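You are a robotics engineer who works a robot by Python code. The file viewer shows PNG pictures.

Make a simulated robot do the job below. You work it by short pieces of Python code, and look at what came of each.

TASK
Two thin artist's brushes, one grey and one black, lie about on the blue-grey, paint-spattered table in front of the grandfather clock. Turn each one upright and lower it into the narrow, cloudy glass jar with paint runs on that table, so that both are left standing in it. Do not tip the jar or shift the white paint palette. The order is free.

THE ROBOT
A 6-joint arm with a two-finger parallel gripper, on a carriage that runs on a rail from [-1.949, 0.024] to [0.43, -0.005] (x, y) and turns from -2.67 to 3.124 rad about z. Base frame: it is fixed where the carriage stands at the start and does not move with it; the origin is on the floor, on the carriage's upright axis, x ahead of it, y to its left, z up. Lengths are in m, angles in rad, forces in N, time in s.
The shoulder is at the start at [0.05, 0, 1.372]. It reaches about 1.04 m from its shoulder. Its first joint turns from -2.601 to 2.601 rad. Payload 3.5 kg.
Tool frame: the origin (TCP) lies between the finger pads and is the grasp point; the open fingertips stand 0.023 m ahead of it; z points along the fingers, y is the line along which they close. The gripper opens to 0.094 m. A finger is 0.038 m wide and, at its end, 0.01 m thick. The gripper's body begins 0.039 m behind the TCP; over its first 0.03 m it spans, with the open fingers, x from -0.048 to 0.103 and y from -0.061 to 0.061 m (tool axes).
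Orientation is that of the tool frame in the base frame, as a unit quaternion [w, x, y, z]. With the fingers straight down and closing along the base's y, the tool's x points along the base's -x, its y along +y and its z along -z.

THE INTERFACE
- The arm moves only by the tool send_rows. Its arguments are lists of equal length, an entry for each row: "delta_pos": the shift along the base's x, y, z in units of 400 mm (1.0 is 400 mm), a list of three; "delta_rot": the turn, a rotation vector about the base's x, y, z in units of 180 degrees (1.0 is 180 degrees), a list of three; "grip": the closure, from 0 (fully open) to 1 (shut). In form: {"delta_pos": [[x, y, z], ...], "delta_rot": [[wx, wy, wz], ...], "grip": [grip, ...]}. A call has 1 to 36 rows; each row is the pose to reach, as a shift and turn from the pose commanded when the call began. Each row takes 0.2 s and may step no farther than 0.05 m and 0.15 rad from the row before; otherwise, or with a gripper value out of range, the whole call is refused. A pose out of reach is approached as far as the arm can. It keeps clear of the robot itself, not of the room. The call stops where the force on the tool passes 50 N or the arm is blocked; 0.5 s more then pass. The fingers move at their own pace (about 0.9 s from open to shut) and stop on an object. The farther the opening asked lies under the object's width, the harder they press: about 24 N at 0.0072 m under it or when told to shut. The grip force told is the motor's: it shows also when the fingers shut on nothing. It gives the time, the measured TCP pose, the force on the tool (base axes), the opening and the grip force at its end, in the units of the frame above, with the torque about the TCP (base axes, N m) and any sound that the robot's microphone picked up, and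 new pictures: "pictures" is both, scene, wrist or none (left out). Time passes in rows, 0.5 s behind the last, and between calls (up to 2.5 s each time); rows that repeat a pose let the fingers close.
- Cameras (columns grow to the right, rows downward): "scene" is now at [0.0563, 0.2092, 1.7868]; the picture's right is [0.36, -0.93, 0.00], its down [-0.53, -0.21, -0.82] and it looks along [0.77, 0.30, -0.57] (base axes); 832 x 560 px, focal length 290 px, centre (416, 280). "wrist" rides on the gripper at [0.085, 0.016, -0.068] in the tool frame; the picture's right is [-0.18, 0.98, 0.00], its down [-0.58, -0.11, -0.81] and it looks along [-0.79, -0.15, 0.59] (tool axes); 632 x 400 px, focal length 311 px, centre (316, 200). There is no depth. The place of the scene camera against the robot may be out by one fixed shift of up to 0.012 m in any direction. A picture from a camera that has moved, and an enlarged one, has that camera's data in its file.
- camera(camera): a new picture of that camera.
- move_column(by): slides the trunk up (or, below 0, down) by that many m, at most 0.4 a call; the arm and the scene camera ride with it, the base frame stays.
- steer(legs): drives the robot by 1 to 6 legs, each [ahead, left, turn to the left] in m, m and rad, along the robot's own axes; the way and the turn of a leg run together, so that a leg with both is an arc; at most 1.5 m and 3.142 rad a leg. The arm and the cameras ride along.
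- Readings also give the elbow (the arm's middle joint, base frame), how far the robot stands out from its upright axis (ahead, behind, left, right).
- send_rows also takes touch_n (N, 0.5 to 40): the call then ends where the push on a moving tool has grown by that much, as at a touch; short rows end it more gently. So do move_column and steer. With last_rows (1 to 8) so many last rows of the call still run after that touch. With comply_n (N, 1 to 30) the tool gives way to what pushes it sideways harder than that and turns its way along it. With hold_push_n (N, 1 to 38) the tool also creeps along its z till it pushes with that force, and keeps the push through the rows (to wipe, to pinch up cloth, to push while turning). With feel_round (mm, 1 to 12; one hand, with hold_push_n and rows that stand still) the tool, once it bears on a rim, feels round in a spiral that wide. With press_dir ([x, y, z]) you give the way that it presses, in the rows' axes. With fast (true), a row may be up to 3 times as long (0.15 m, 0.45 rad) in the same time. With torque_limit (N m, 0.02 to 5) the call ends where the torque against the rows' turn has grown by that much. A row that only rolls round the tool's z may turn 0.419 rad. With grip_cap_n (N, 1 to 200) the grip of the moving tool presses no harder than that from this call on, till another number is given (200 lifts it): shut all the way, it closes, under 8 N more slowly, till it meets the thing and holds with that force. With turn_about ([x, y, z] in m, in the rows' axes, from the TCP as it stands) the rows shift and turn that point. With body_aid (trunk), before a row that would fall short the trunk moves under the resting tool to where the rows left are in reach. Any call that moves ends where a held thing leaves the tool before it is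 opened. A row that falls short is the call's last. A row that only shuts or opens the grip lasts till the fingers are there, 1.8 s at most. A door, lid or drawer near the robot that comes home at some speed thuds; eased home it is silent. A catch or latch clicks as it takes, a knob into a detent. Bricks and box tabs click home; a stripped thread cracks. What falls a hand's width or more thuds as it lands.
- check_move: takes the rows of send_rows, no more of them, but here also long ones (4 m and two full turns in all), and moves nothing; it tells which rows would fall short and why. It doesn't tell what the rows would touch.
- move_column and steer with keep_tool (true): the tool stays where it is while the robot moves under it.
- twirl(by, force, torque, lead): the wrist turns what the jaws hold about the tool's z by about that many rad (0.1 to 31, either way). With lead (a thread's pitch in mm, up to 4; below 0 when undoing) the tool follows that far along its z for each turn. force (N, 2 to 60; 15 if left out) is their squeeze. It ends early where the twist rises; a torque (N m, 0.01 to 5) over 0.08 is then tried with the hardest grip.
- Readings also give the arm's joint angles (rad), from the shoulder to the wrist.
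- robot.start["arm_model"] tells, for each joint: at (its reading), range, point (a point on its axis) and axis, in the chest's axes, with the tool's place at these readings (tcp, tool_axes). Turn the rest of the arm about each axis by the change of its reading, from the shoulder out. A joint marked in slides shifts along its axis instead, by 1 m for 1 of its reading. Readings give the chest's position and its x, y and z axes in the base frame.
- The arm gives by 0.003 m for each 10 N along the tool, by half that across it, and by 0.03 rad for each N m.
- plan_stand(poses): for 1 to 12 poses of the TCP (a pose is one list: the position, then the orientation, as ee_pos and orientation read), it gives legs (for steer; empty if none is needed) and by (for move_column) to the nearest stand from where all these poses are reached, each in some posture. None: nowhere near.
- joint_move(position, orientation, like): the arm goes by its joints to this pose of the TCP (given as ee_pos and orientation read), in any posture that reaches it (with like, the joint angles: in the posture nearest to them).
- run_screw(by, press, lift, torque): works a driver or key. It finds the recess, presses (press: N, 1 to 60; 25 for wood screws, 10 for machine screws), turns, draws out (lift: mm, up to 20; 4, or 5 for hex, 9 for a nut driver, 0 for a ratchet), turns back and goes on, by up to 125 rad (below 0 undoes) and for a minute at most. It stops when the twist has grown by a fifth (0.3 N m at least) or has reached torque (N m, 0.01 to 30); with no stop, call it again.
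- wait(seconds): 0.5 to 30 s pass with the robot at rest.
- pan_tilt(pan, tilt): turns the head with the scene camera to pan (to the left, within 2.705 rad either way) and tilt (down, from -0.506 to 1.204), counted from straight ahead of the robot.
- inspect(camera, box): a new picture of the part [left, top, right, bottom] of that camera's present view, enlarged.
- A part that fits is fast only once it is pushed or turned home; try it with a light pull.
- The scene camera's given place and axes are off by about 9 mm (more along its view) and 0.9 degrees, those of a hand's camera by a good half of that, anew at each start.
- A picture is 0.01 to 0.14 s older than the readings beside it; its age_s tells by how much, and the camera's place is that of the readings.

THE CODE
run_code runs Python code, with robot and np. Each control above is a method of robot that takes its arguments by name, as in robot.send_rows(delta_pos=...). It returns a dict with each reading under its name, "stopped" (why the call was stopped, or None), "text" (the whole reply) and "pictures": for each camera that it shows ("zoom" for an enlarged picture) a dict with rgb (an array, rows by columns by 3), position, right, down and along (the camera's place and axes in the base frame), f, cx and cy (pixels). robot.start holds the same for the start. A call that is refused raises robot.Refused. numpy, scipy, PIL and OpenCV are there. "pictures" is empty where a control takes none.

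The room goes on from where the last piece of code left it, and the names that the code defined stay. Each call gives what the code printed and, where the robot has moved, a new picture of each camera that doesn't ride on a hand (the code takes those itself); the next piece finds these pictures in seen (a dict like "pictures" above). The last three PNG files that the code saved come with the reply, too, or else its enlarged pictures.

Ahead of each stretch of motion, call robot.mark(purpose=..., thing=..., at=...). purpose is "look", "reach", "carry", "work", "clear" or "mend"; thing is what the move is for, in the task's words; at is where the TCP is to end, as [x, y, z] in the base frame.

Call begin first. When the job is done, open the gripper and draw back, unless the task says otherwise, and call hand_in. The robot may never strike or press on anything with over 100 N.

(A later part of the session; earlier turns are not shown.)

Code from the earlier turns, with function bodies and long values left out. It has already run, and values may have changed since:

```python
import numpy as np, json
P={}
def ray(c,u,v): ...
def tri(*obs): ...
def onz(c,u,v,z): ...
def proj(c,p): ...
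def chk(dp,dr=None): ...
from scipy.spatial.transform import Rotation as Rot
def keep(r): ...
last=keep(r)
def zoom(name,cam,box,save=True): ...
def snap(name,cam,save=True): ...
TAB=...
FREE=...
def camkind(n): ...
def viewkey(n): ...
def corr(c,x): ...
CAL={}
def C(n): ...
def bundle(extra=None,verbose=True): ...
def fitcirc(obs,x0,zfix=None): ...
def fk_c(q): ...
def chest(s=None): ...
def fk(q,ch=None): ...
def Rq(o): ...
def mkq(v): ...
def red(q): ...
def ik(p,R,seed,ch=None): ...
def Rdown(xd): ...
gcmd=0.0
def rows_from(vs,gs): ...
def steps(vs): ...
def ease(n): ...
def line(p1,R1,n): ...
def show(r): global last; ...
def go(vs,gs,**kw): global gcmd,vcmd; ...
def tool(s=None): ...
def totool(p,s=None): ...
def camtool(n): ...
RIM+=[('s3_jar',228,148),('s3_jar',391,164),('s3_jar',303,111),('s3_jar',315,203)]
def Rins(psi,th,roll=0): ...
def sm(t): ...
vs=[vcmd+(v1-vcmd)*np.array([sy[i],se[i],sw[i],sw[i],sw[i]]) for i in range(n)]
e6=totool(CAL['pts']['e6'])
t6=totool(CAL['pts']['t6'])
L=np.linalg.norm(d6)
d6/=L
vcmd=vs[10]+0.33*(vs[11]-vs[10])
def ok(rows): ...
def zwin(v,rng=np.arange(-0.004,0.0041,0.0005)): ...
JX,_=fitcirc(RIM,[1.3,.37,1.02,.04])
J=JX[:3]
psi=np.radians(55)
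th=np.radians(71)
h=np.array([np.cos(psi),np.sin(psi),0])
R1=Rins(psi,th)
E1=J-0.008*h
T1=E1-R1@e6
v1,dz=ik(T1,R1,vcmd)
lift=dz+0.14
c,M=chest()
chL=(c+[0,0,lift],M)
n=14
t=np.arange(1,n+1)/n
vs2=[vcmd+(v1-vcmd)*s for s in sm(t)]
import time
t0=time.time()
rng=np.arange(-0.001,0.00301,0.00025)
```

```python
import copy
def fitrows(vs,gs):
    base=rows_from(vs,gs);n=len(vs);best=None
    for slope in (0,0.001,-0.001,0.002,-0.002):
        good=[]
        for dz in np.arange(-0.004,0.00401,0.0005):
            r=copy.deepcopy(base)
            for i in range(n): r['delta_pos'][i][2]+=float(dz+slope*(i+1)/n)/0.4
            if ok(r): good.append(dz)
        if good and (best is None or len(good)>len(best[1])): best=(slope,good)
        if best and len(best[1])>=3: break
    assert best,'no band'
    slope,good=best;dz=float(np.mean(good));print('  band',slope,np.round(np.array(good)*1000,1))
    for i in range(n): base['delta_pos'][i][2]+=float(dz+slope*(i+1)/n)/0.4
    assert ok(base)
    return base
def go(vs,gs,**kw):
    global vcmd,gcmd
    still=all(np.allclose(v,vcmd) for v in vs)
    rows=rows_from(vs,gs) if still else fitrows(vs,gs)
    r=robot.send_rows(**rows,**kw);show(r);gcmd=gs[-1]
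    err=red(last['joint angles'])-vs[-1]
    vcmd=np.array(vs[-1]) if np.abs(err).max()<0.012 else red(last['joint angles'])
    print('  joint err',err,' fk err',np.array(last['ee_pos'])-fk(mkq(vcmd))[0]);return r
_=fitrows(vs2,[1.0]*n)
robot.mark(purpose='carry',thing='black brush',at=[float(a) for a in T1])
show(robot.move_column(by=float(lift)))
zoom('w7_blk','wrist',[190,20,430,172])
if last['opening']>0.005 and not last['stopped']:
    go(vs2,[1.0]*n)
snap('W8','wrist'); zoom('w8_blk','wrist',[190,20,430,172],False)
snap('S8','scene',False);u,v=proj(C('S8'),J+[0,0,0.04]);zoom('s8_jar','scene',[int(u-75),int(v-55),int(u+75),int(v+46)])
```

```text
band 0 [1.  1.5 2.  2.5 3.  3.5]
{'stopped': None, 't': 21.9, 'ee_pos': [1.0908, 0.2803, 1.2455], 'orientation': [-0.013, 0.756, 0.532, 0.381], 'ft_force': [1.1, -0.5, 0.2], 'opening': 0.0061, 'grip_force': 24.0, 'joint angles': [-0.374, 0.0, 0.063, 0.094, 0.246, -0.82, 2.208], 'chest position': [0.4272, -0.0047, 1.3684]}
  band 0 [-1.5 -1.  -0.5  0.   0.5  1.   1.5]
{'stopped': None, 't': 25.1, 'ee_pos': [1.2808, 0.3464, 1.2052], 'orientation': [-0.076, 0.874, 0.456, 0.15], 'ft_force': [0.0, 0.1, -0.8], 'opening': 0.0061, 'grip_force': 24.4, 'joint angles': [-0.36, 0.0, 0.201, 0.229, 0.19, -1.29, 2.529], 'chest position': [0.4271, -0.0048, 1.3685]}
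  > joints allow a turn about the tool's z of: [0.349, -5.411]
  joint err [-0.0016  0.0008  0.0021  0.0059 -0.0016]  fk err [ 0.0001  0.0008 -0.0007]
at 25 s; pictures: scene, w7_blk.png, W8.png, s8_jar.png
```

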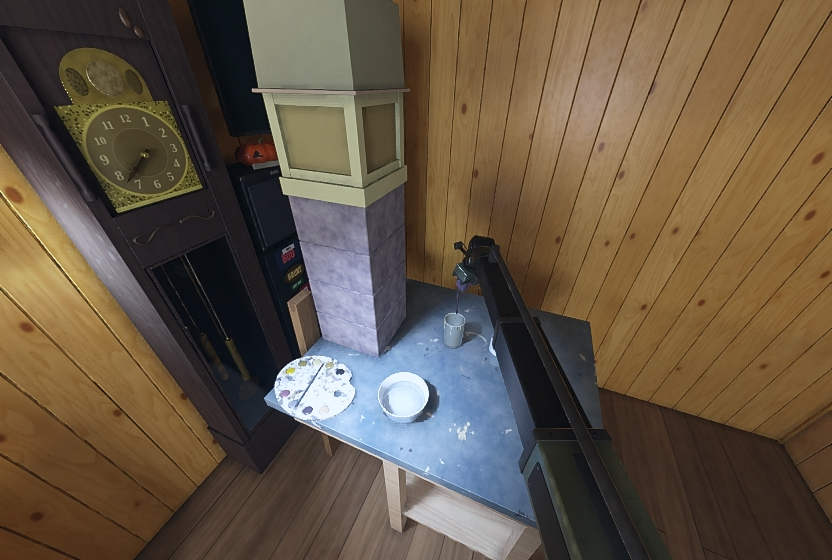

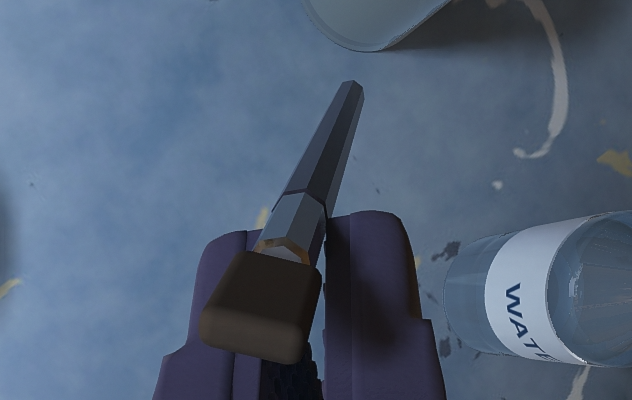

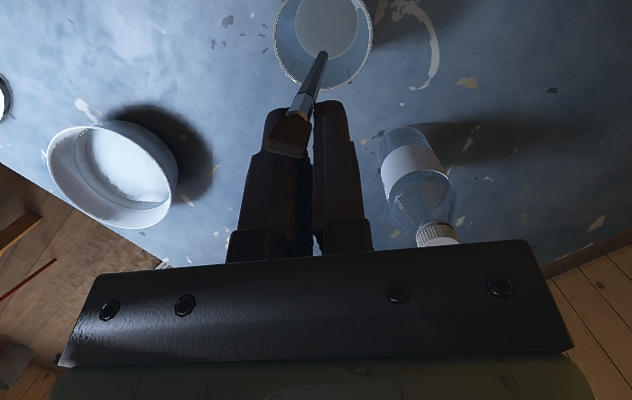

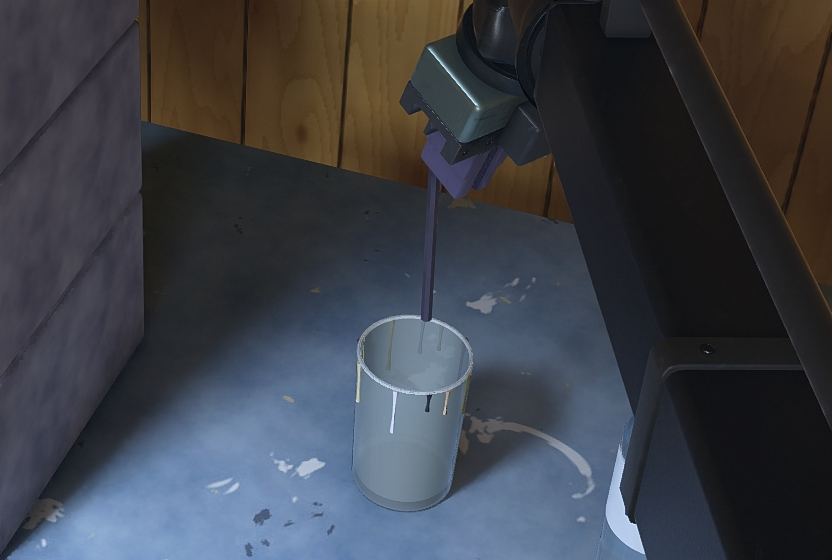

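```python
print('end',tri((C('s8_jar'),426,318),(C('w8_blk'),353,90)), tool()[0]+tool()[1]@e6)
zoom('w8_jar','wrist',[250,0,400,95])
zoom('s8_jb','scene',[430,322,478,354])
print('floor',fitcirc([('W8',294,22),('W8',357,25),('W8',330,59),('s3_jar',292,369),('s3_jar',250,360),('s3_jar',335,363),('s3_jar',292,300)],[1.295,.365,.908,.034]))
print('rim',fitcirc([('W8',273,38),('W8',374,35),('W8',330,90),('W8',285,0),('W8',362,0)],[1.295,.365,1.02,.04],1.019))
```

```text
end (array([1.2936, 0.3606, 1.0539]), [0.0002, 0.0002]) [1.2907 0.3602 1.0504]
floor (array([1.2918, 0.3652, 0.9068, 0.0323]), np.float64(0.003164911422615626))
rim (array([1.2951, 0.3656, 0.    , 0.0404]), np.float64(0.00050272966067684))
at 25 s; pictures: w8_jar.png, s8_jb.png
```

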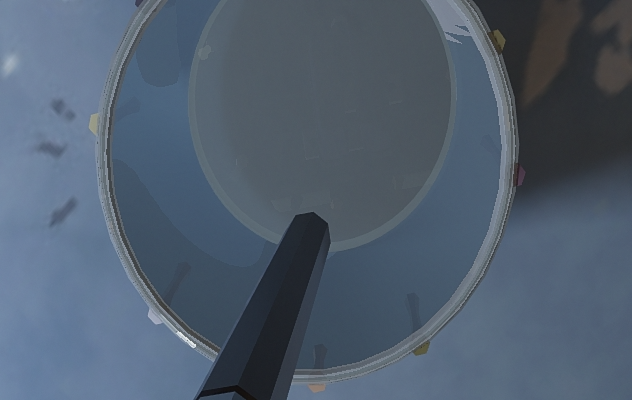

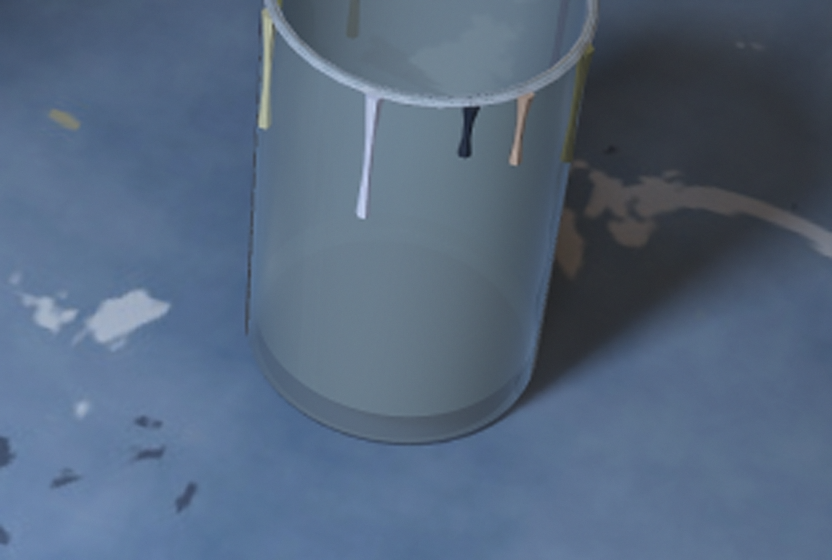

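```python
show(robot.move_column(by=-0.141))
snap('W9','wrist')
snap('S9','scene',False);u,v=proj(C('S9'),J+[0,0,-0.02]);zoom('s9_jar','scene',[int(u-60),int(v-40),int(u+60),int(v+41)])
print(proj(C('s9_jar'),tool()[0]+tool()[1]@e6))
```

```text
{'stopped': None, 't': 27.2, 'ee_pos': [1.2822, 0.3469, 1.0652], 'orientation': [-0.077, 0.874, 0.456, 0.147], 'ft_force': [-0.2, 0.2, 0.0], 'opening': 0.0061, 'grip_force': 24.2, 'joint angles': [-0.358, 0.0, 0.201, 0.23, 0.19, -1.292, 2.529], 'chest position': [0.427, -0.005, 1.2277]}
[412.6445 416.9358]
at 27 s; pictures: scene, W9.png, s9_jar.png
```

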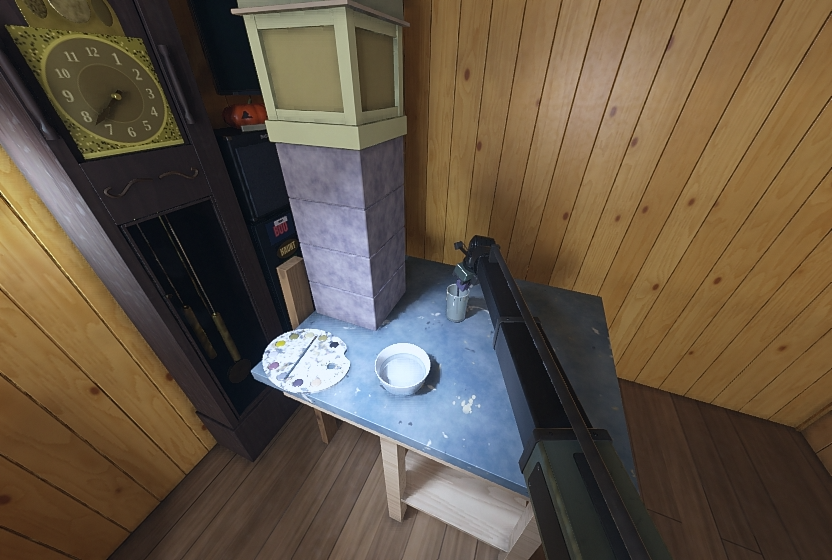

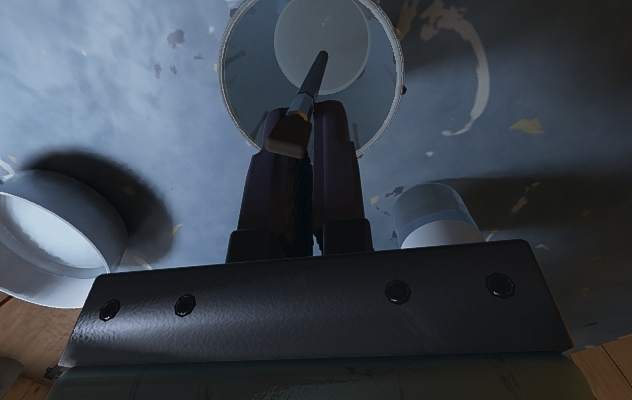

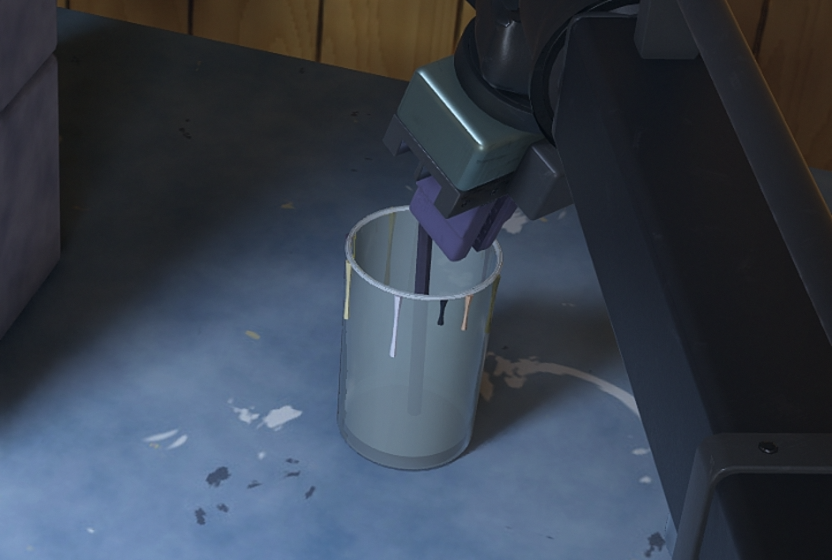

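```python
robot.mark(purpose='clear',thing='black brush',at=[float(T1[0]),float(T1[1]),1.125])
go([vcmd],[0.62])
snap('W10','wrist');zoom('s10_jar','scene',[int(u-60),int(v-40),int(u+60),int(v+41)])
```

```text
{'stopped': None, 't': 28.0, 'ee_pos': [1.2823, 0.3469, 1.0652], 'orientation': [-0.077, 0.874, 0.456, 0.147], 'ft_force': [0.2, 0.6, -0.3], 'opening': 0.036, 'grip_force': 0.0, 'joint angles': [-0.358, 0.0, 0.201, 0.23, 0.19, -1.292, 2.529], 'chest position': [0.4271, -0.005, 1.2277]}
  > mean force: [0.14, -0.22, 0.0]
  > joints allow a turn about the tool's z of: [0.349, -5.411]
  joint err [ 0.0004  0.0018  0.0021  0.0039 -0.0016]  fk err [0.0016 0.0015 0.0001]
at 28 s; pictures: scene, W10.png, s10_jar.png
```

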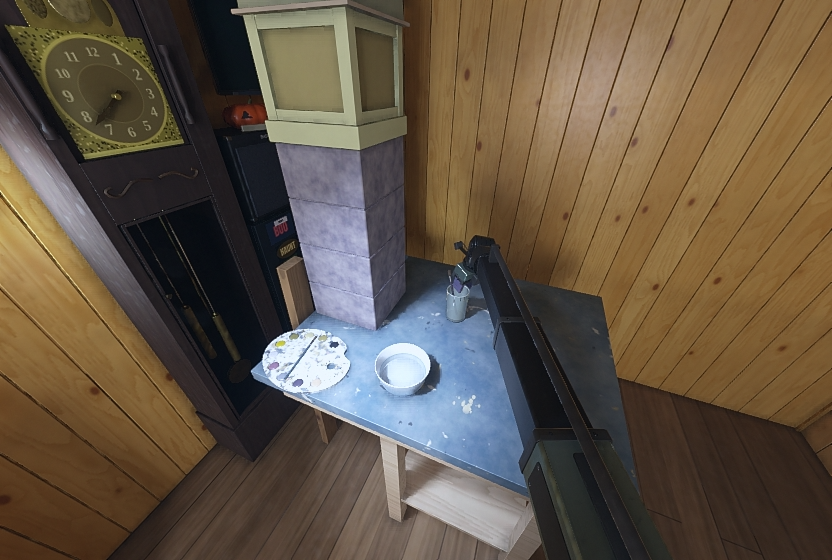

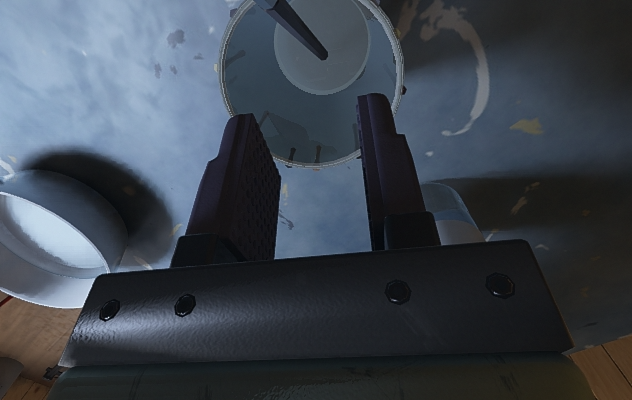

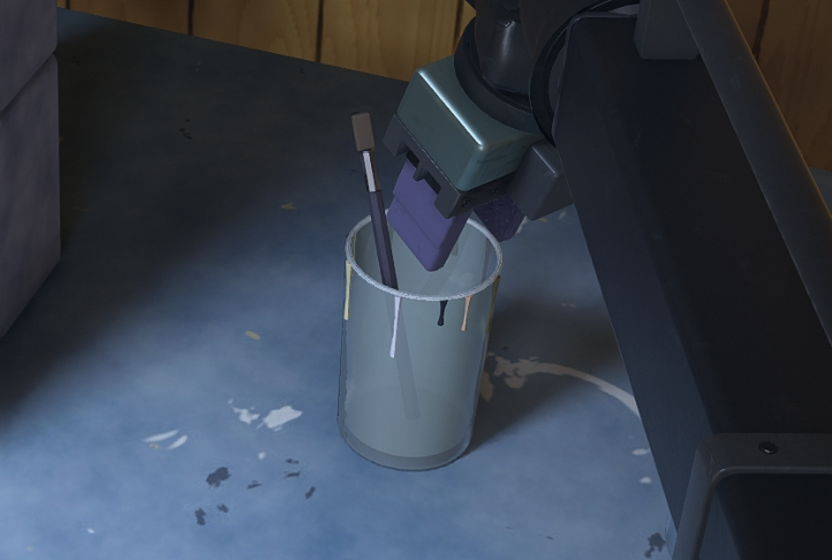

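```python
gend=CAL['pts']['gend'];gtip=CAL['pts']['gtip'];gd=(gtip-gend)*[1,1,0];gd/=np.linalg.norm(gd);gg=gend+gd*0.11;print(gg,gd)
a=np.radians(113)
vs=line([1.10,0.385,1.056],Rdown([np.cos(a),np.sin(a)]),11);print(steps(vs),vs[-1])
assert steps(vs)[1]<0.148
robot.mark(purpose='clear',thing='black brush',at=[1.10,0.385,1.056])
go(vs,list(0.62+0.06*ease(11)))
assert np.linalg.norm(np.array(last['ee_pos'][:2])-[1.10,0.385])<0.01
robot.mark(purpose='reach',thing='grey brush',at=[float(gg[0]),float(gg[1]),0.934])
show(robot.steer(legs=[[0,0,0.37]]));print(last['robot x, y, heading'])
vs=line([gg[0],gg[1],1.056],Rdown(-gd),10);print(steps(vs),vs[-1])
snap('W11','wrist')
```

```text
[0.9303 0.7637 0.9144] [0.9922 0.1247 0.    ]
(np.float64(0.02184542529857359), 0.125118830429072) [-0.5417  0.3346  0.     -1.5708  1.7277]
  band 0 [-2.5 -2.  -1.5 -1.  -0.5  0.   0.5]
{'stopped': None, 't': 30.8, 'ee_pos': [1.0997, 0.3873, 1.0552], 'orientation': [0.002, 0.552, 0.834, 0.003], 'ft_force': [-0.6, 0.1, -0.9], 'opening': 0.0299, 'grip_force': 0.0, 'joint angles': [-0.545, 0.0, 0.154, 0.182, 0.002, -1.564, 1.731], 'chest position': [0.4269, -0.005, 1.2277]}
  > joints allow a turn about the tool's z of: [1.222, -4.712]
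  joint err [-0.0033  0.0014  0.002   0.0068  0.0033]  fk err [-0.0001  0.0023 -0.0005]
{'stopped': None, 't': 32.4, 'ee_pos': [0.9016, 0.6104, 1.0555], 'orientation': [0.0, 0.384, 0.923, 0.004], 'ft_force': [0.1, -1.0, -0.2], 'opening': 0.0299, 'grip_force': 0.1, 'joint angles': [-0.545, 0.0, 0.154, 0.182, 0.002, -1.566, 1.733], 'chest position': [0.4266, -0.0051, 1.2277]}
[0.4234, -0.0051, 0.401]
(np.float64(0.02022237333953949), 0.11718691493893973) [-0.6212  0.4781 -0.     -1.5708  0.8973]
at 32 s; pictures: scene, W11.png
```

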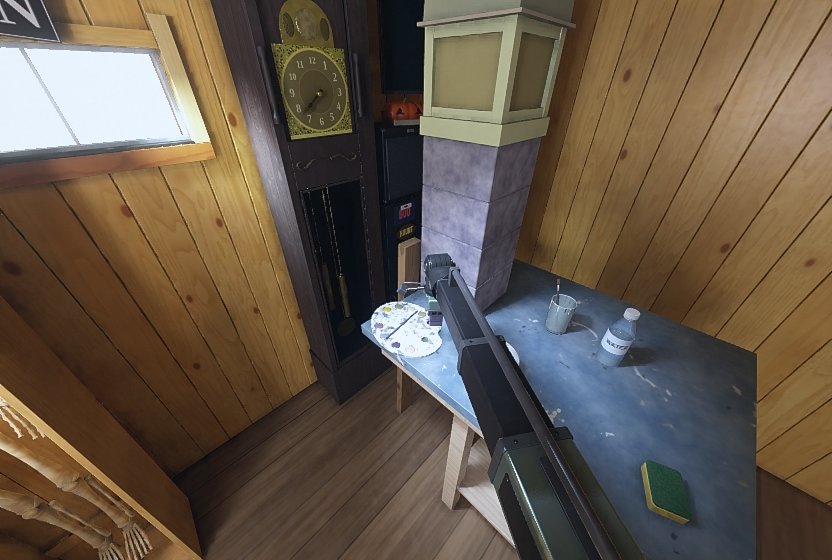

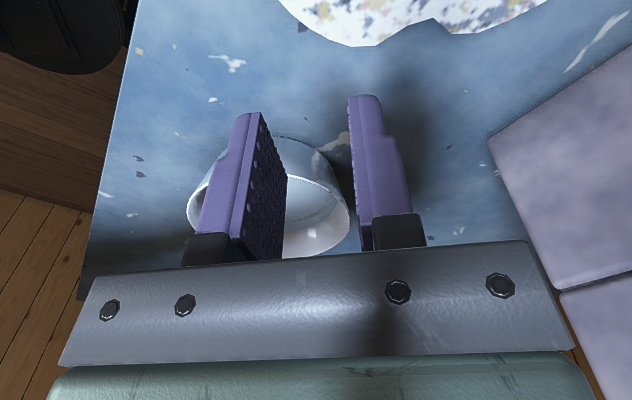

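```python
zoom('s11_pal','scene',[358,295,458,362])
zoom('s11_jar','scene',[510,270,620,344])
zoom('s11_cam','scene',[385,250,475,330])
def pred(n):
    c=C(n);h,wd=P[n]['rgb'].shape[:2]
    print(n,{k:tuple(np.round(proj(c,p)).astype(int).tolist()) for k,p in CAL['pts'].items() if (p-c['position'])@c['along']>0 and 0<=proj(c,p)[0]<wd and 0<=proj(c,p)[1]<h})
for n_ in ('s11_pal','s11_jar','W11'): pred(n_)
```

```text
s11_pal {'cornerL': (29, 251), 'purple': (317, 419), 'olive': (340, 100), 'lgreen': (445, 117), 'yellow': (245, 123), 'gend': (238, 365), 'gtip': (493, 137)}
s11_jar {'j1': (105, 429), 'j2': (77, 465), 'j3': (104, 463), 'j4': (175, 293), 'j5': (160, 420), 'j7': (209, 473), 'j8': (431, 203), 'lilac': (346, 345), 'yrun': (298, 292), 'brun': (415, 322), 'e6': (380, 512), 't6': (461, 331)}
W11 {'w1': (211, 100), 'b': (204, 235), 'd': (216, 242), 'a': (219, 254), 'c': (201, 255), 'e': (248, 242), 'dk1': (140, 176), 'dk2': (138, 160), 'ws': (131, 233), 'ys': (119, 231), 'wt': (177, 190), 'g': (120, 292), 'ye': (138, 52), 'j1': (431, 238), 'j2': (415, 232), 'j3': (415, 237), 'j4': (492, 253), 'j5': (433, 246), 'j6': (346, 286), 'j7': (408, 252), 'j8': (510, 288), 'j9': (428, 209), 'k1': (385, 316), 'k2': (276, 303), 'k3': (292, 266), 'f': (134, 251), 'td': (225, 279), 'tw': (206, 277), 'lilac': (417, 311), 'yrun': (441, 310), 'brun': (411, 330), 'btip': (163, 244), 'bend': (180, 288), 'bferr': (166, 259), 'e6': (353, 305)}
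at 32 s; pictures: s11_pal.png, s11_jar.png, s11_cam.png
```

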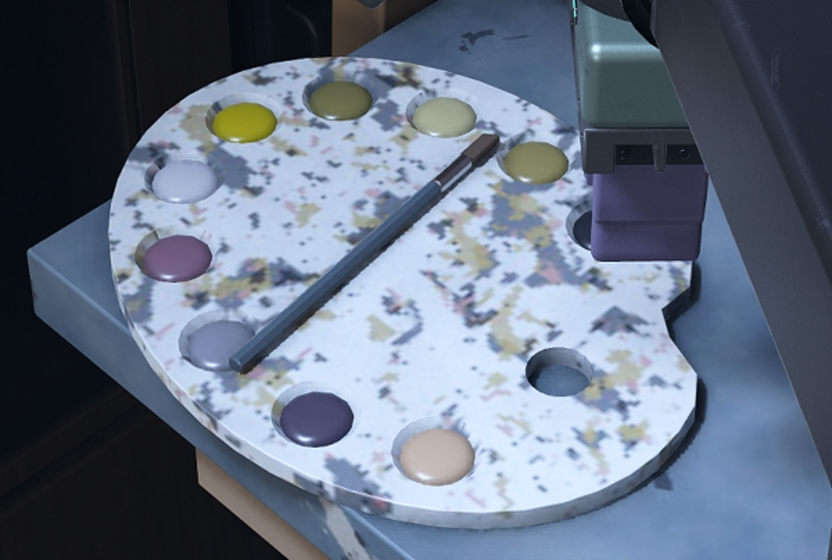

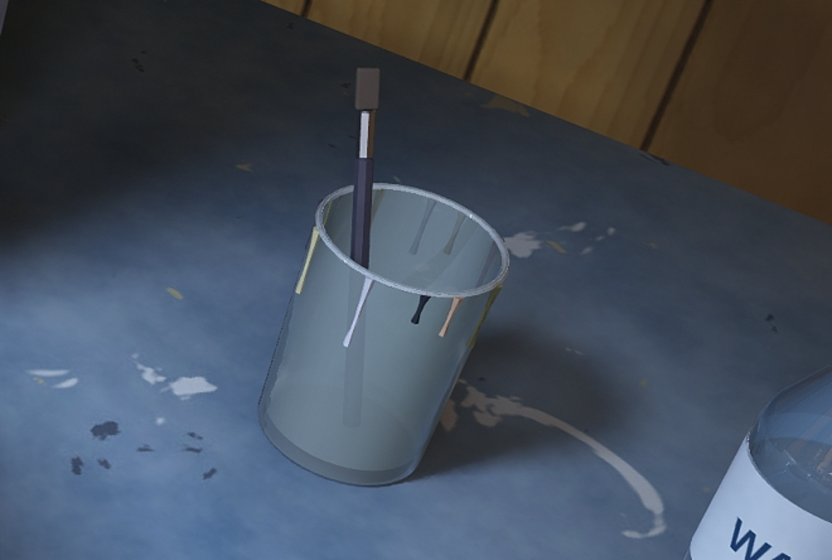

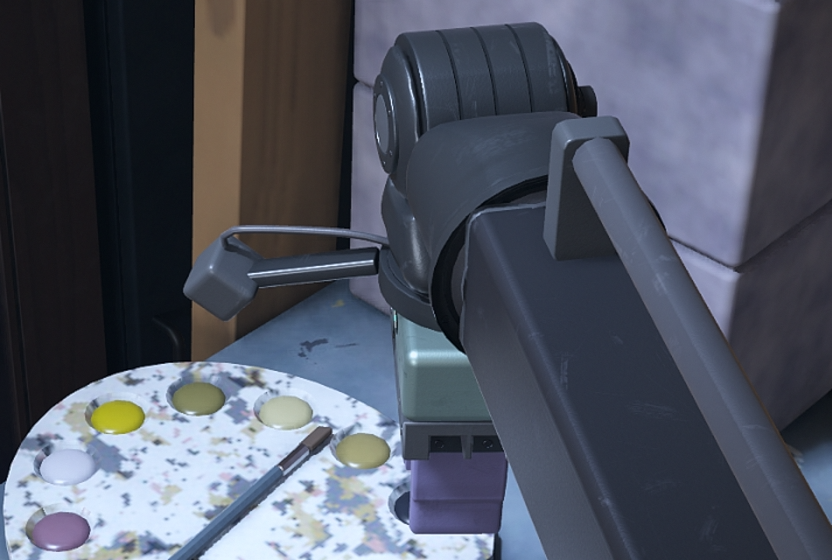

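```python
TAB['cornerL'].append(('s11_pal',27,252))
for k,u,v in [('purple',316,419),('olive',340,100),('lgreen',445,117),('yellow',245,123),('gend',237,365),('gtip',492,137)]: FREE[k].append(('s11_pal',u,v))
for k,u,v in [('j1',105,430),('j2',76,466),('j3',103,464),('j4',175,293),('j5',160,421),('j7',209,473)]: TAB[k].append(('s11_jar',u,v))
for k,u,v in [('w1',212,100),('dk1',140,174),('dk2',138,159),('ye',139,52)]: TAB[k].append(('W11',u,v))
go(vs,[0.68]*10)
snap('W12','wrist',False);zoom('w12_pal','wrist',[160,0,460,190])
assert np.linalg.norm(np.array(last['ee_pos'][:2])-gg[:2])<0.01
show(robot.move_column(by=-0.085))
snap('W13','wrist');zoom('w13_pal','wrist',[160,0,460,190])
```

```text
Traceback (most recent call last):
  File "code32", line 5, in <module>
    go(vs,[0.68]*10)
    ~~^^^^^^^^^^^^^^
  File "code26", line 20, in go
    rows=rows_from(vs,gs) if still else fitrows(vs,gs)
                                        ~~~~~~~^^^^^^^
  File "code26", line 12, in fitrows
    assert best,'no band'
           ^^^^
AssertionError: no band
at 32 s; pictures: scene
```

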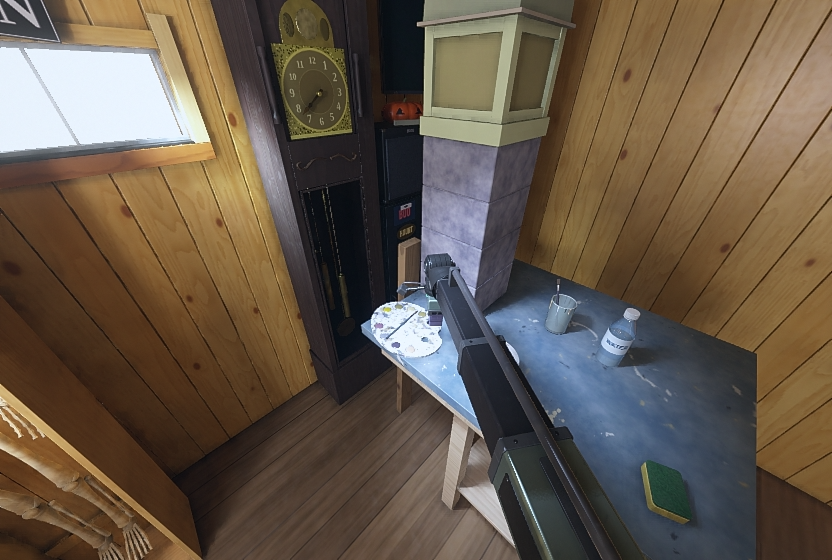

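```python
print(robot.check_move(**rows_from(vs,[0.68]*10))['text'])
for e in (0.44,0.45,0.46,0.465,0.47,0.475,0.48):
    v=vcmd.copy();v[1]=e;print(e,robot.check_move(**rows_from([v],[0.68]))['text'][:170])
qq=Rot.from_matrix(Rdown(-gd)).as_quat()
print(robot.plan_stand(poses=[[float(gg[0]),float(gg[1]),0.934,float(qq[3]),float(qq[0]),float(qq[1]),float(qq[2])]])['text'])
```

```text
would fall short: row 10 (row 10: joint 2, 3 at its end (1 is at the shoulder); short by 0.006 m and 0.035 rad; no clear posture reaches the last pose from here; with body_aid the robot looks for a place from which the rows are in reach)
0.44 every row is in reach
0.45 every row is in reach
0.46 every row is in reach
0.465 every row is in reach
0.47 every row is in reach
0.475 would fall short: row 1 (row 1: joint 2, 3 at its end (1 is at the shoulder); short by 0.004 m and 0.0 rad; no clear posture reaches the last pose from here; with body_ai
0.48 would fall short: row 1 (row 1: joint 2, 3 at its end (1 is at the shoulder); short by 0.009 m and 0.0 rad; no clear posture reaches the last pose from here; with body_ai
legs: None
by: None
at 32 s; pictures: scene
```

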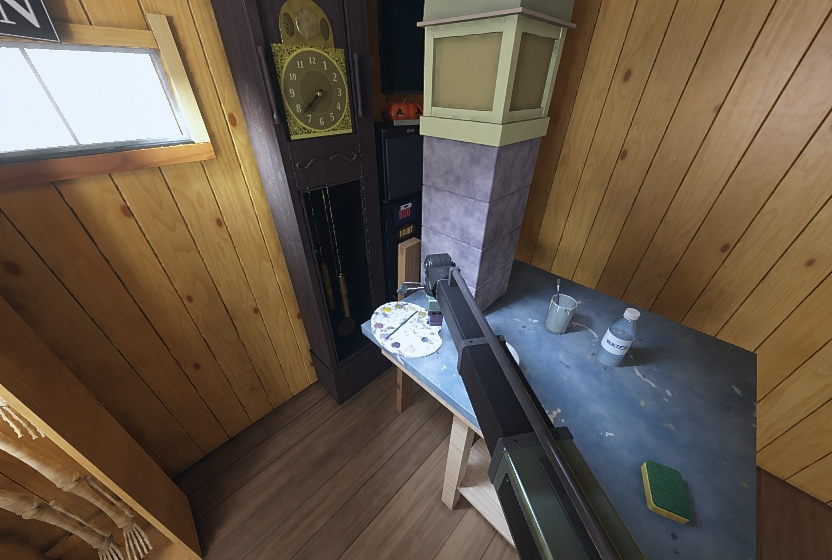

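```python
gl=np.array([-gd[1],gd[0],0])
def Rg(lat,lon): return Rot.from_rotvec(gd*np.radians(lat)-gl*np.radians(lon)).as_matrix()@Rdown(-gd)
R2=Rg(1.7,0.5);print(R2[:,2])
gg=gend+gd*0.106-R2[:,2]*0.0195
vs=line([gg[0],gg[1],1.056],R2,10);print(steps(vs),vs[-1])
robot.mark(purpose='reach',thing='grey brush',at=[float(gg[0]),float(gg[1]),0.934])
go(vs,list(0.68+0.06*ease(10)))
snap('W12','wrist',False);zoom('w12_pal','wrist',[160,0,460,190])
assert np.linalg.norm(np.array(last['ee_pos'][:2])-gg[:2])<0.01
show(robot.move_column(by=-0.085))
snap('W13','wrist');zoom('w13_pal','wrist',[160,0,460,190])
```

```text
[ 0.005   0.0305 -0.9995]
(np.float64(0.020001873507957187), 0.11724986463045863) [-0.6222  0.4701  0.0117 -1.5422  0.8982]
  band 0 [-2.5 -2.  -1.5 -1.  -0.5  0.   0.5  1. ]
{'stopped': None, 't': 34.8, 'ee_pos': [0.9241, 0.7641, 1.0557], 'orientation': [0.0, -0.063, 0.998, 0.018], 'ft_force': [0.4, -0.3, 0.2], 'opening': 0.0237, 'grip_force': 0.1, 'joint angles': [-0.621, 0.0, 0.232, 0.237, 0.021, -1.539, 0.895], 'chest position': [0.4267, -0.0049, 1.2277]}
  > joints allow a turn about the tool's z of: [2.094, -3.84]
  joint err [ 0.0012 -0.0011  0.0093  0.0032 -0.0032]  fk err [-0.002   0.0012 -0.0001]
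{'stopped': None, 't': 36.1, 'ee_pos': [0.9243, 0.7634, 0.97], 'orientation': [0.0, -0.062, 0.998, 0.019], 'ft_force': [-0.2, -1.0, -1.2], 'opening': 0.0237, 'grip_force': 0.1, 'joint angles': [-0.621, 0.0, 0.232, 0.237, 0.021, -1.539, 0.897], 'chest position': [0.4258, -0.0056, 1.1405]}
at 36 s; pictures: scene, w12_pal.png, W13.png, w13_pal.png
```

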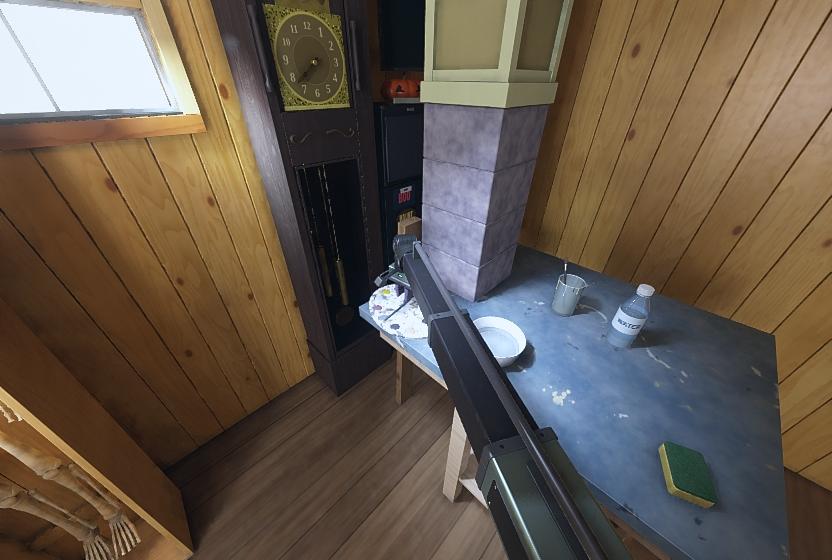

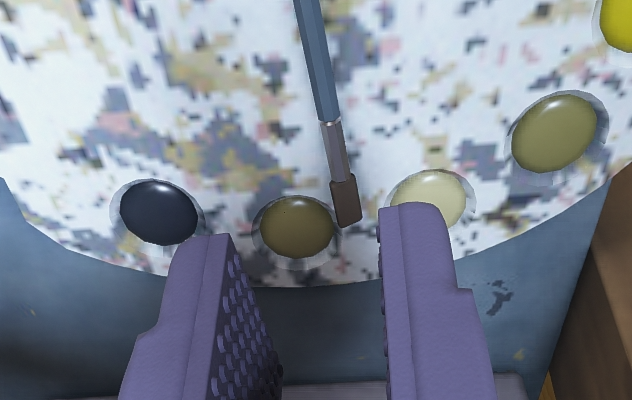

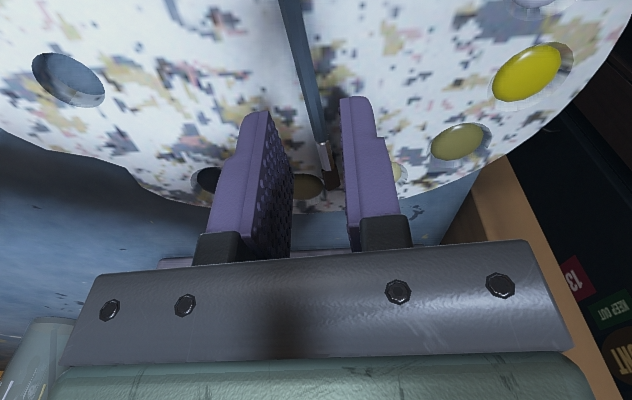

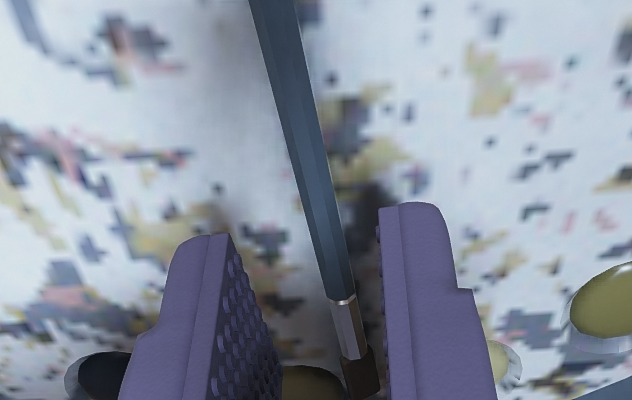

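```python
import cv2
def ortho(n,z,x0,x1,y0,y1,res=0.0004):
    c=C(n);X,Y=np.meshgrid(np.arange(x0,x1,res),np.arange(y0,y1,res));Q=np.stack([X,Y,np.full_like(X,z)],-1)-c['position']
    zz=Q@c['along'];U=c['cx']+c['f']*(Q@c['right'])/zz;V=c['cy']+c['f']*(Q@c['down'])/zz
    return cv2.remap(P[n]['rgb'],U.astype('f4'),V.astype('f4'),cv2.INTER_LINEAR)
def match(ref,oth,p,z,hw=0.011,sr=0.006,res=0.0003):
    A=ortho(ref,z,p[0]-hw,p[0]+hw,p[1]-hw,p[1]+hw,res);B=ortho(oth,z,p[0]-hw-sr,p[0]+hw+sr,p[1]-hw-sr,p[1]+hw+sr,res)
    if (A.sum(-1)==0).any() or (B.sum(-1)==0).mean()>0.05: return None
    g=lambda I:cv2.GaussianBlur(cv2.cvtColor(I,cv2.COLOR_RGB2GRAY).astype('f4'),(0,0),1.5)
    m=cv2.matchTemplate(g(B),g(A),cv2.TM_CCOEFF_NORMED);_,s,_,(i,j)=cv2.minMaxLoc(m)
    if s<0.85 or not(0<i<m.shape[1]-1 and 0<j<m.shape[0]-1): return None
    sub=lambda a,b,c:0.5*(a-c)/(a-2*b+c)
    d=np.array([i+sub(*m[j,i-1:i+2]),j+sub(*m[j-1:j+2,i])])*res-sr
    return (oth,*proj(C(oth),[p[0]+d[0],p[1]+d[1],z]))
PK=[]
for i,p in enumerate([(0.90,0.725),(0.93,0.725),(0.935,0.70),(0.96,0.72),(0.91,0.80),(0.935,0.815),(0.955,0.81),(0.925,0.835),(0.95,0.69)]):
    ob=[('s11_pal',*proj(C('s11_pal'),[p[0],p[1],0.911]))]
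    for o_ in ('w12_pal','w13_pal','s3_pal','s1_pal'):
        m=match('s11_pal',o_,p,0.911) or (match('s11_pal','W13',p,0.911) if o_=='w13_pal' else None)
        if m: ob.append(m)
    if any(o_[0][0] in 'wW' for o_ in ob): FREE['p%d'%i]=ob;PK.append('p%d'%i);print(i,[o_[0] for o_ in ob])
FREE['gtip'].append(('w12_pal',351,222))
bundle(verbose=False);print('zt',CAL['zt'],CAL['cam'])
for k in PK+['gend','gtip']: print(k,CAL['pts'][k],CAL['sd'][k])
zp=np.mean([CAL['pts'][k][2] for k in PK]);print(zp)
o,R=tool();drop=o[2]-zp-0.023
for u,v in [(272,2),(341,300)]:
    p=onz(C('w13_pal'),u,v,zp+0.004);print(p,R.T@(p-(o-[0,0,drop])))
print('width',np.linalg.norm(onz(C('w13_pal'),249,5,zp+0.004)-onz(C('w13_pal'),295,0,zp+0.004)),drop,R.T@(CAL['pts']['gend']-(o-[0,0,drop])),CAL['views'][viewkey('w13_pal')])
```

```text
0 ['s11_pal', 'w13_pal', 's3_pal', 's1_pal']
2 ['s11_pal', 'w12_pal', 'W13', 's3_pal', 's1_pal']
3 ['s11_pal', 'w12_pal', 's3_pal', 's1_pal']
4 ['s11_pal', 'w13_pal', 's3_pal', 's1_pal']
5 ['s11_pal', 'w13_pal', 's3_pal', 's1_pal']
6 ['s11_pal', 'w12_pal', 's3_pal', 's1_pal']
7 ['s11_pal', 'W13', 's3_pal', 's1_pal']
8 ['s11_pal', 'w12_pal', 'W13', 's3_pal', 's1_pal']
zt 0.8996274122298275 [array([-0.004 ,  0.0146, -0.0114,  0.0023,  0.0116, -0.0018]), array([ 0.0016,  0.0002, -0.0003, -0.0013, -0.0033,  0.0013])]
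p0 [0.9012 0.7259 0.9094] [0.0011 0.0008 0.0021]
p2 [0.936  0.7005 0.9099] [0.0011 0.0008 0.0021]
p3 [0.9607 0.7203 0.9104] [0.0013 0.0009 0.0022]
p4 [0.9109 0.8008 0.9097] [0.0016 0.0013 0.0029]
p5 [0.936  0.8159 0.9095] [0.002  0.0016 0.003 ]
p6 [0.9555 0.8101 0.9106] [0.0017 0.0013 0.0028]
p7 [0.9257 0.8355 0.9101] [0.0027 0.0028 0.0042]
p8 [0.9511 0.6905 0.9098] [0.0012 0.0008 0.0021]
gend [0.8211 0.75   0.9142] [0.0018 0.002  0.0031]
gtip [0.9972 0.7738 0.9132] [0.0017 0.0011 0.0024]
0.9099336732684965
[0.886  0.7601 0.9139] [0.0384 0.0008 0.019 ]
[0.9565 0.7688 0.9139] [-0.0325  0.0006  0.0191]
width 0.008015887514305901 0.03706632673150347 [ 0.1041 -0.0013  0.0185] [-0.0002  0.0009  0.0001 -0.0005 -0.0002 -0.    ]
at 36 s; pictures: none, as the robot has not moved
```

```python
r=robot.move_column(by=-0.0368,touch_n=2);show(r)
snap('W14','wrist');zoom('w14_pal','wrist',[190,20,430,172])
for k in PK:
    p=CAL['pts'][k];p0=onz(C('s11_pal'),*FREE[k][0][1:],zp)
    m=match('s11_pal','W14',p0,zp)
    if m: FREE[k].append(m);print(k)
bundle(verbose=False)
pts=np.array([totool(CAL['pts'][k]) for k in PK]);print(pts)
co=np.linalg.lstsq(np.c_[pts[:,:2],np.ones(len(pts))],pts[:,2],rcond=None)[0];print(co)
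print([robot.camera(camera='wrist').get('ft_force') for _ in range(2)])
```

```text
{'stopped': 'the force on the tool changed by as much as was asked; the commanded pose is now the measured one', 't': 39.2, 'ee_pos': [0.9244, 0.7633, 0.9345], 'orientation': [-0.001, -0.062, 0.998, 0.019], 'ft_force': [-0.3, -0.5, 0.5], 'opening': 0.0237, 'grip_force': 0.1, 'joint angles': [-0.621, 0.0, 0.232, 0.237, 0.021, -1.539, 0.897], 'chest position': [0.4262, -0.0053, 1.1061]}
  > stopped: the force on the tool changed by as much as was asked; the commanded pose is now the measured one
p0
p5
p7
p8
[[ 0.0281 -0.0353  0.023 ]
 [-0.0034 -0.0647  0.0217]
 [-0.0304 -0.0481  0.0218]
 [ 0.0093  0.0376  0.0254]
 [-0.0174  0.0496  0.026 ]
 [-0.0362  0.0415  0.0248]
 [-0.0098  0.0704  0.0265]
 [-0.0171 -0.0765  0.0212]]
[0.0129 0.036  0.024 ]
[None, None]
at 39 s; pictures: scene, W14.png, w14_pal.png
```

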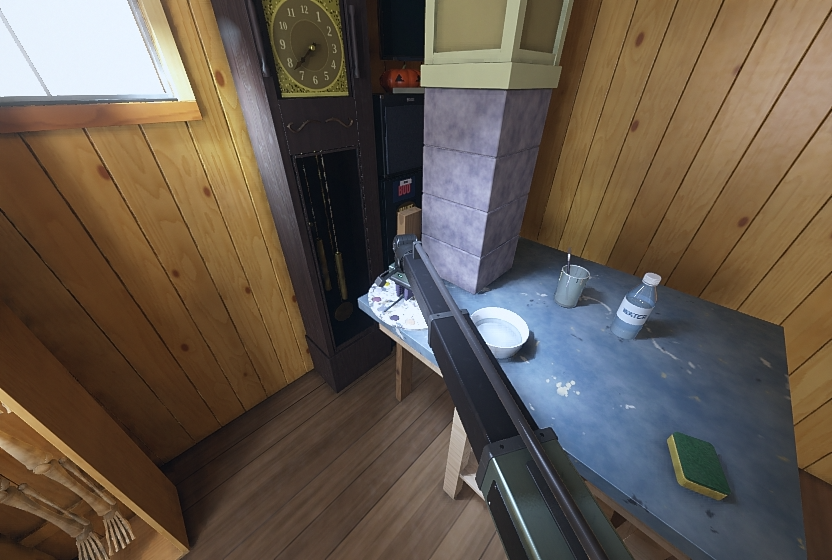

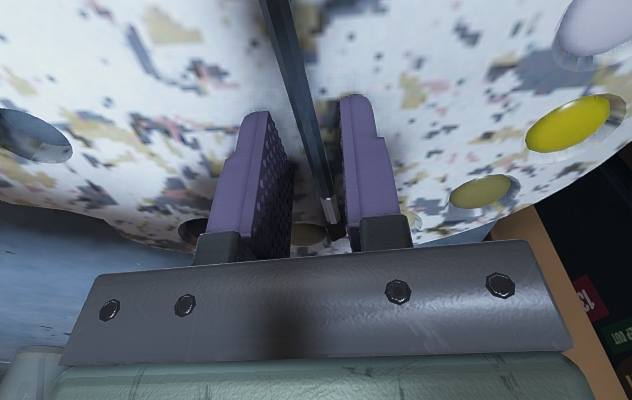

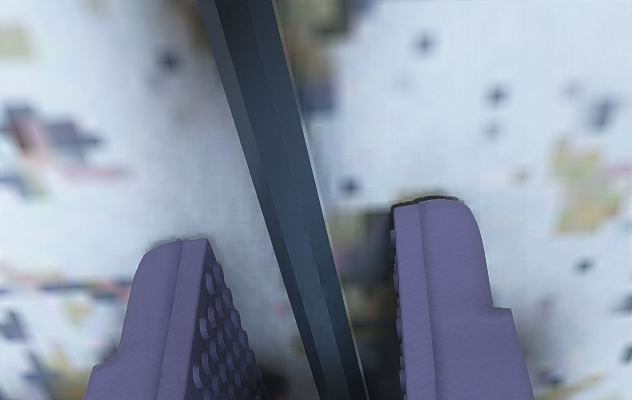

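```python
vcmd=red(last['joint angles'])
go([vcmd],[1.0])
snap('W15','wrist');zoom('w15_pal','wrist',[190,20,430,172])
for k,u,v in [('f',173,130),('c',451,72),('a',557,25),('td',490,215)]: TAB[k].append(('W5',u,v))
for k in PK:
    p0=onz(C('s11_pal'),*FREE[k][0][1:],zp)
    m=match('W14','W15',p0,zp)
    if m: print(k,onz(C('W15'),*m[1:],zp)-p0)
```

```text
{'stopped': None, 't': 40.0, 'ee_pos': [0.9244, 0.7633, 0.9344], 'orientation': [-0.001, -0.062, 0.998, 0.019], 'ft_force': [0.1, -0.5, 0.6], 'opening': 0.0063, 'grip_force': 23.8, 'joint angles': [-0.621, 0.0, 0.232, 0.237, 0.021, -1.539, 0.897], 'chest position': [0.4262, -0.0052, 1.1061]}
  > mean force: [0.32, -0.1, 0.37]
  > joints allow a turn about the tool's z of: [2.094, -3.84]
  joint err [0. 0. 0. 0. 0.]  fk err [-0.0004  0.0009  0.0002]
p0 [-0.      0.0007  0.    ]
p2 [0.     0.0006 0.    ]
p4 [0.     0.0008 0.    ]
p5 [0.     0.0008 0.    ]
p6 [0.0001 0.0007 0.    ]
p7 [0.     0.0008 0.    ]
p8 [0.0001 0.0006 0.    ]
at 40 s; pictures: scene, W15.png, w15_pal.png
```

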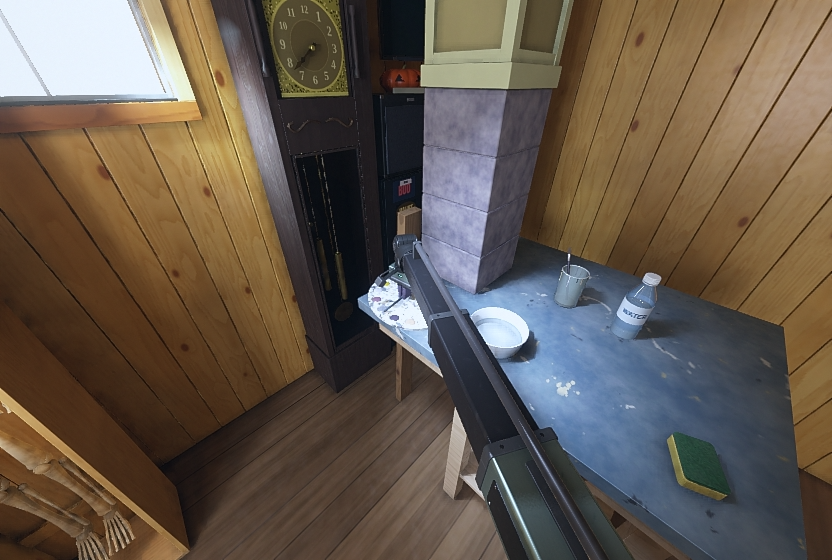

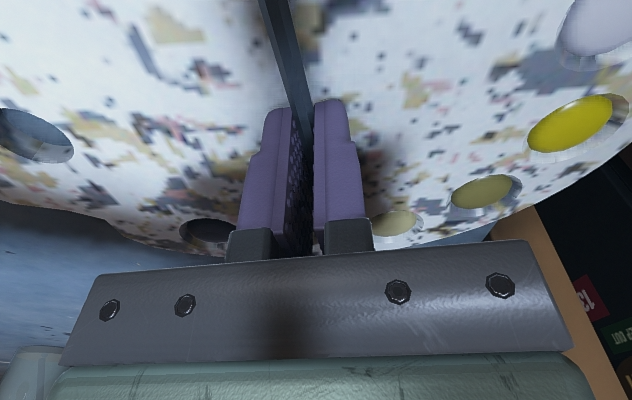

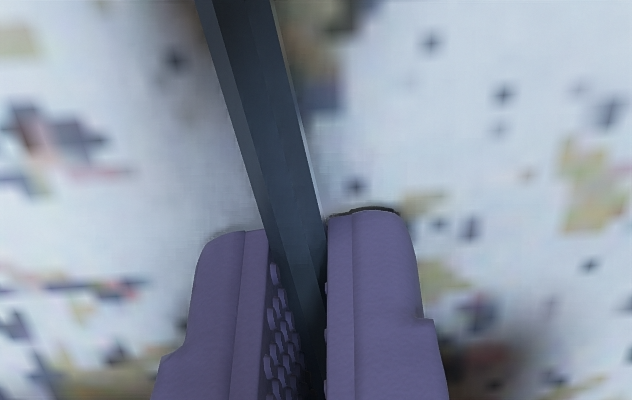

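```python
robot.mark(purpose='carry',thing='grey brush',at=[1.29,0.35,1.045])
show(robot.move_column(by=0.125))
snap('W16','wrist');zoom('w16_pal','wrist',[190,20,430,172])
snap('S16','scene',False);u,v=proj(C('S16'),tool()[0]);zoom('s16','scene',[int(u-55),int(v-25),int(u+45),int(v+42)])
```

```text
{'stopped': None, 't': 42.0, 'ee_pos': [0.9236, 0.7639, 1.0567], 'orientation': [-0.001, -0.062, 0.998, 0.019], 'ft_force': [-0.5, -0.1, -0.5], 'opening': 0.0063, 'grip_force': 23.9, 'joint angles': [-0.621, 0.0, 0.232, 0.237, 0.021, -1.539, 0.897], 'chest position': [0.4266, -0.0046, 1.2312]}
at 42 s; pictures: scene, W16.png, w16_pal.png, s16.png
```

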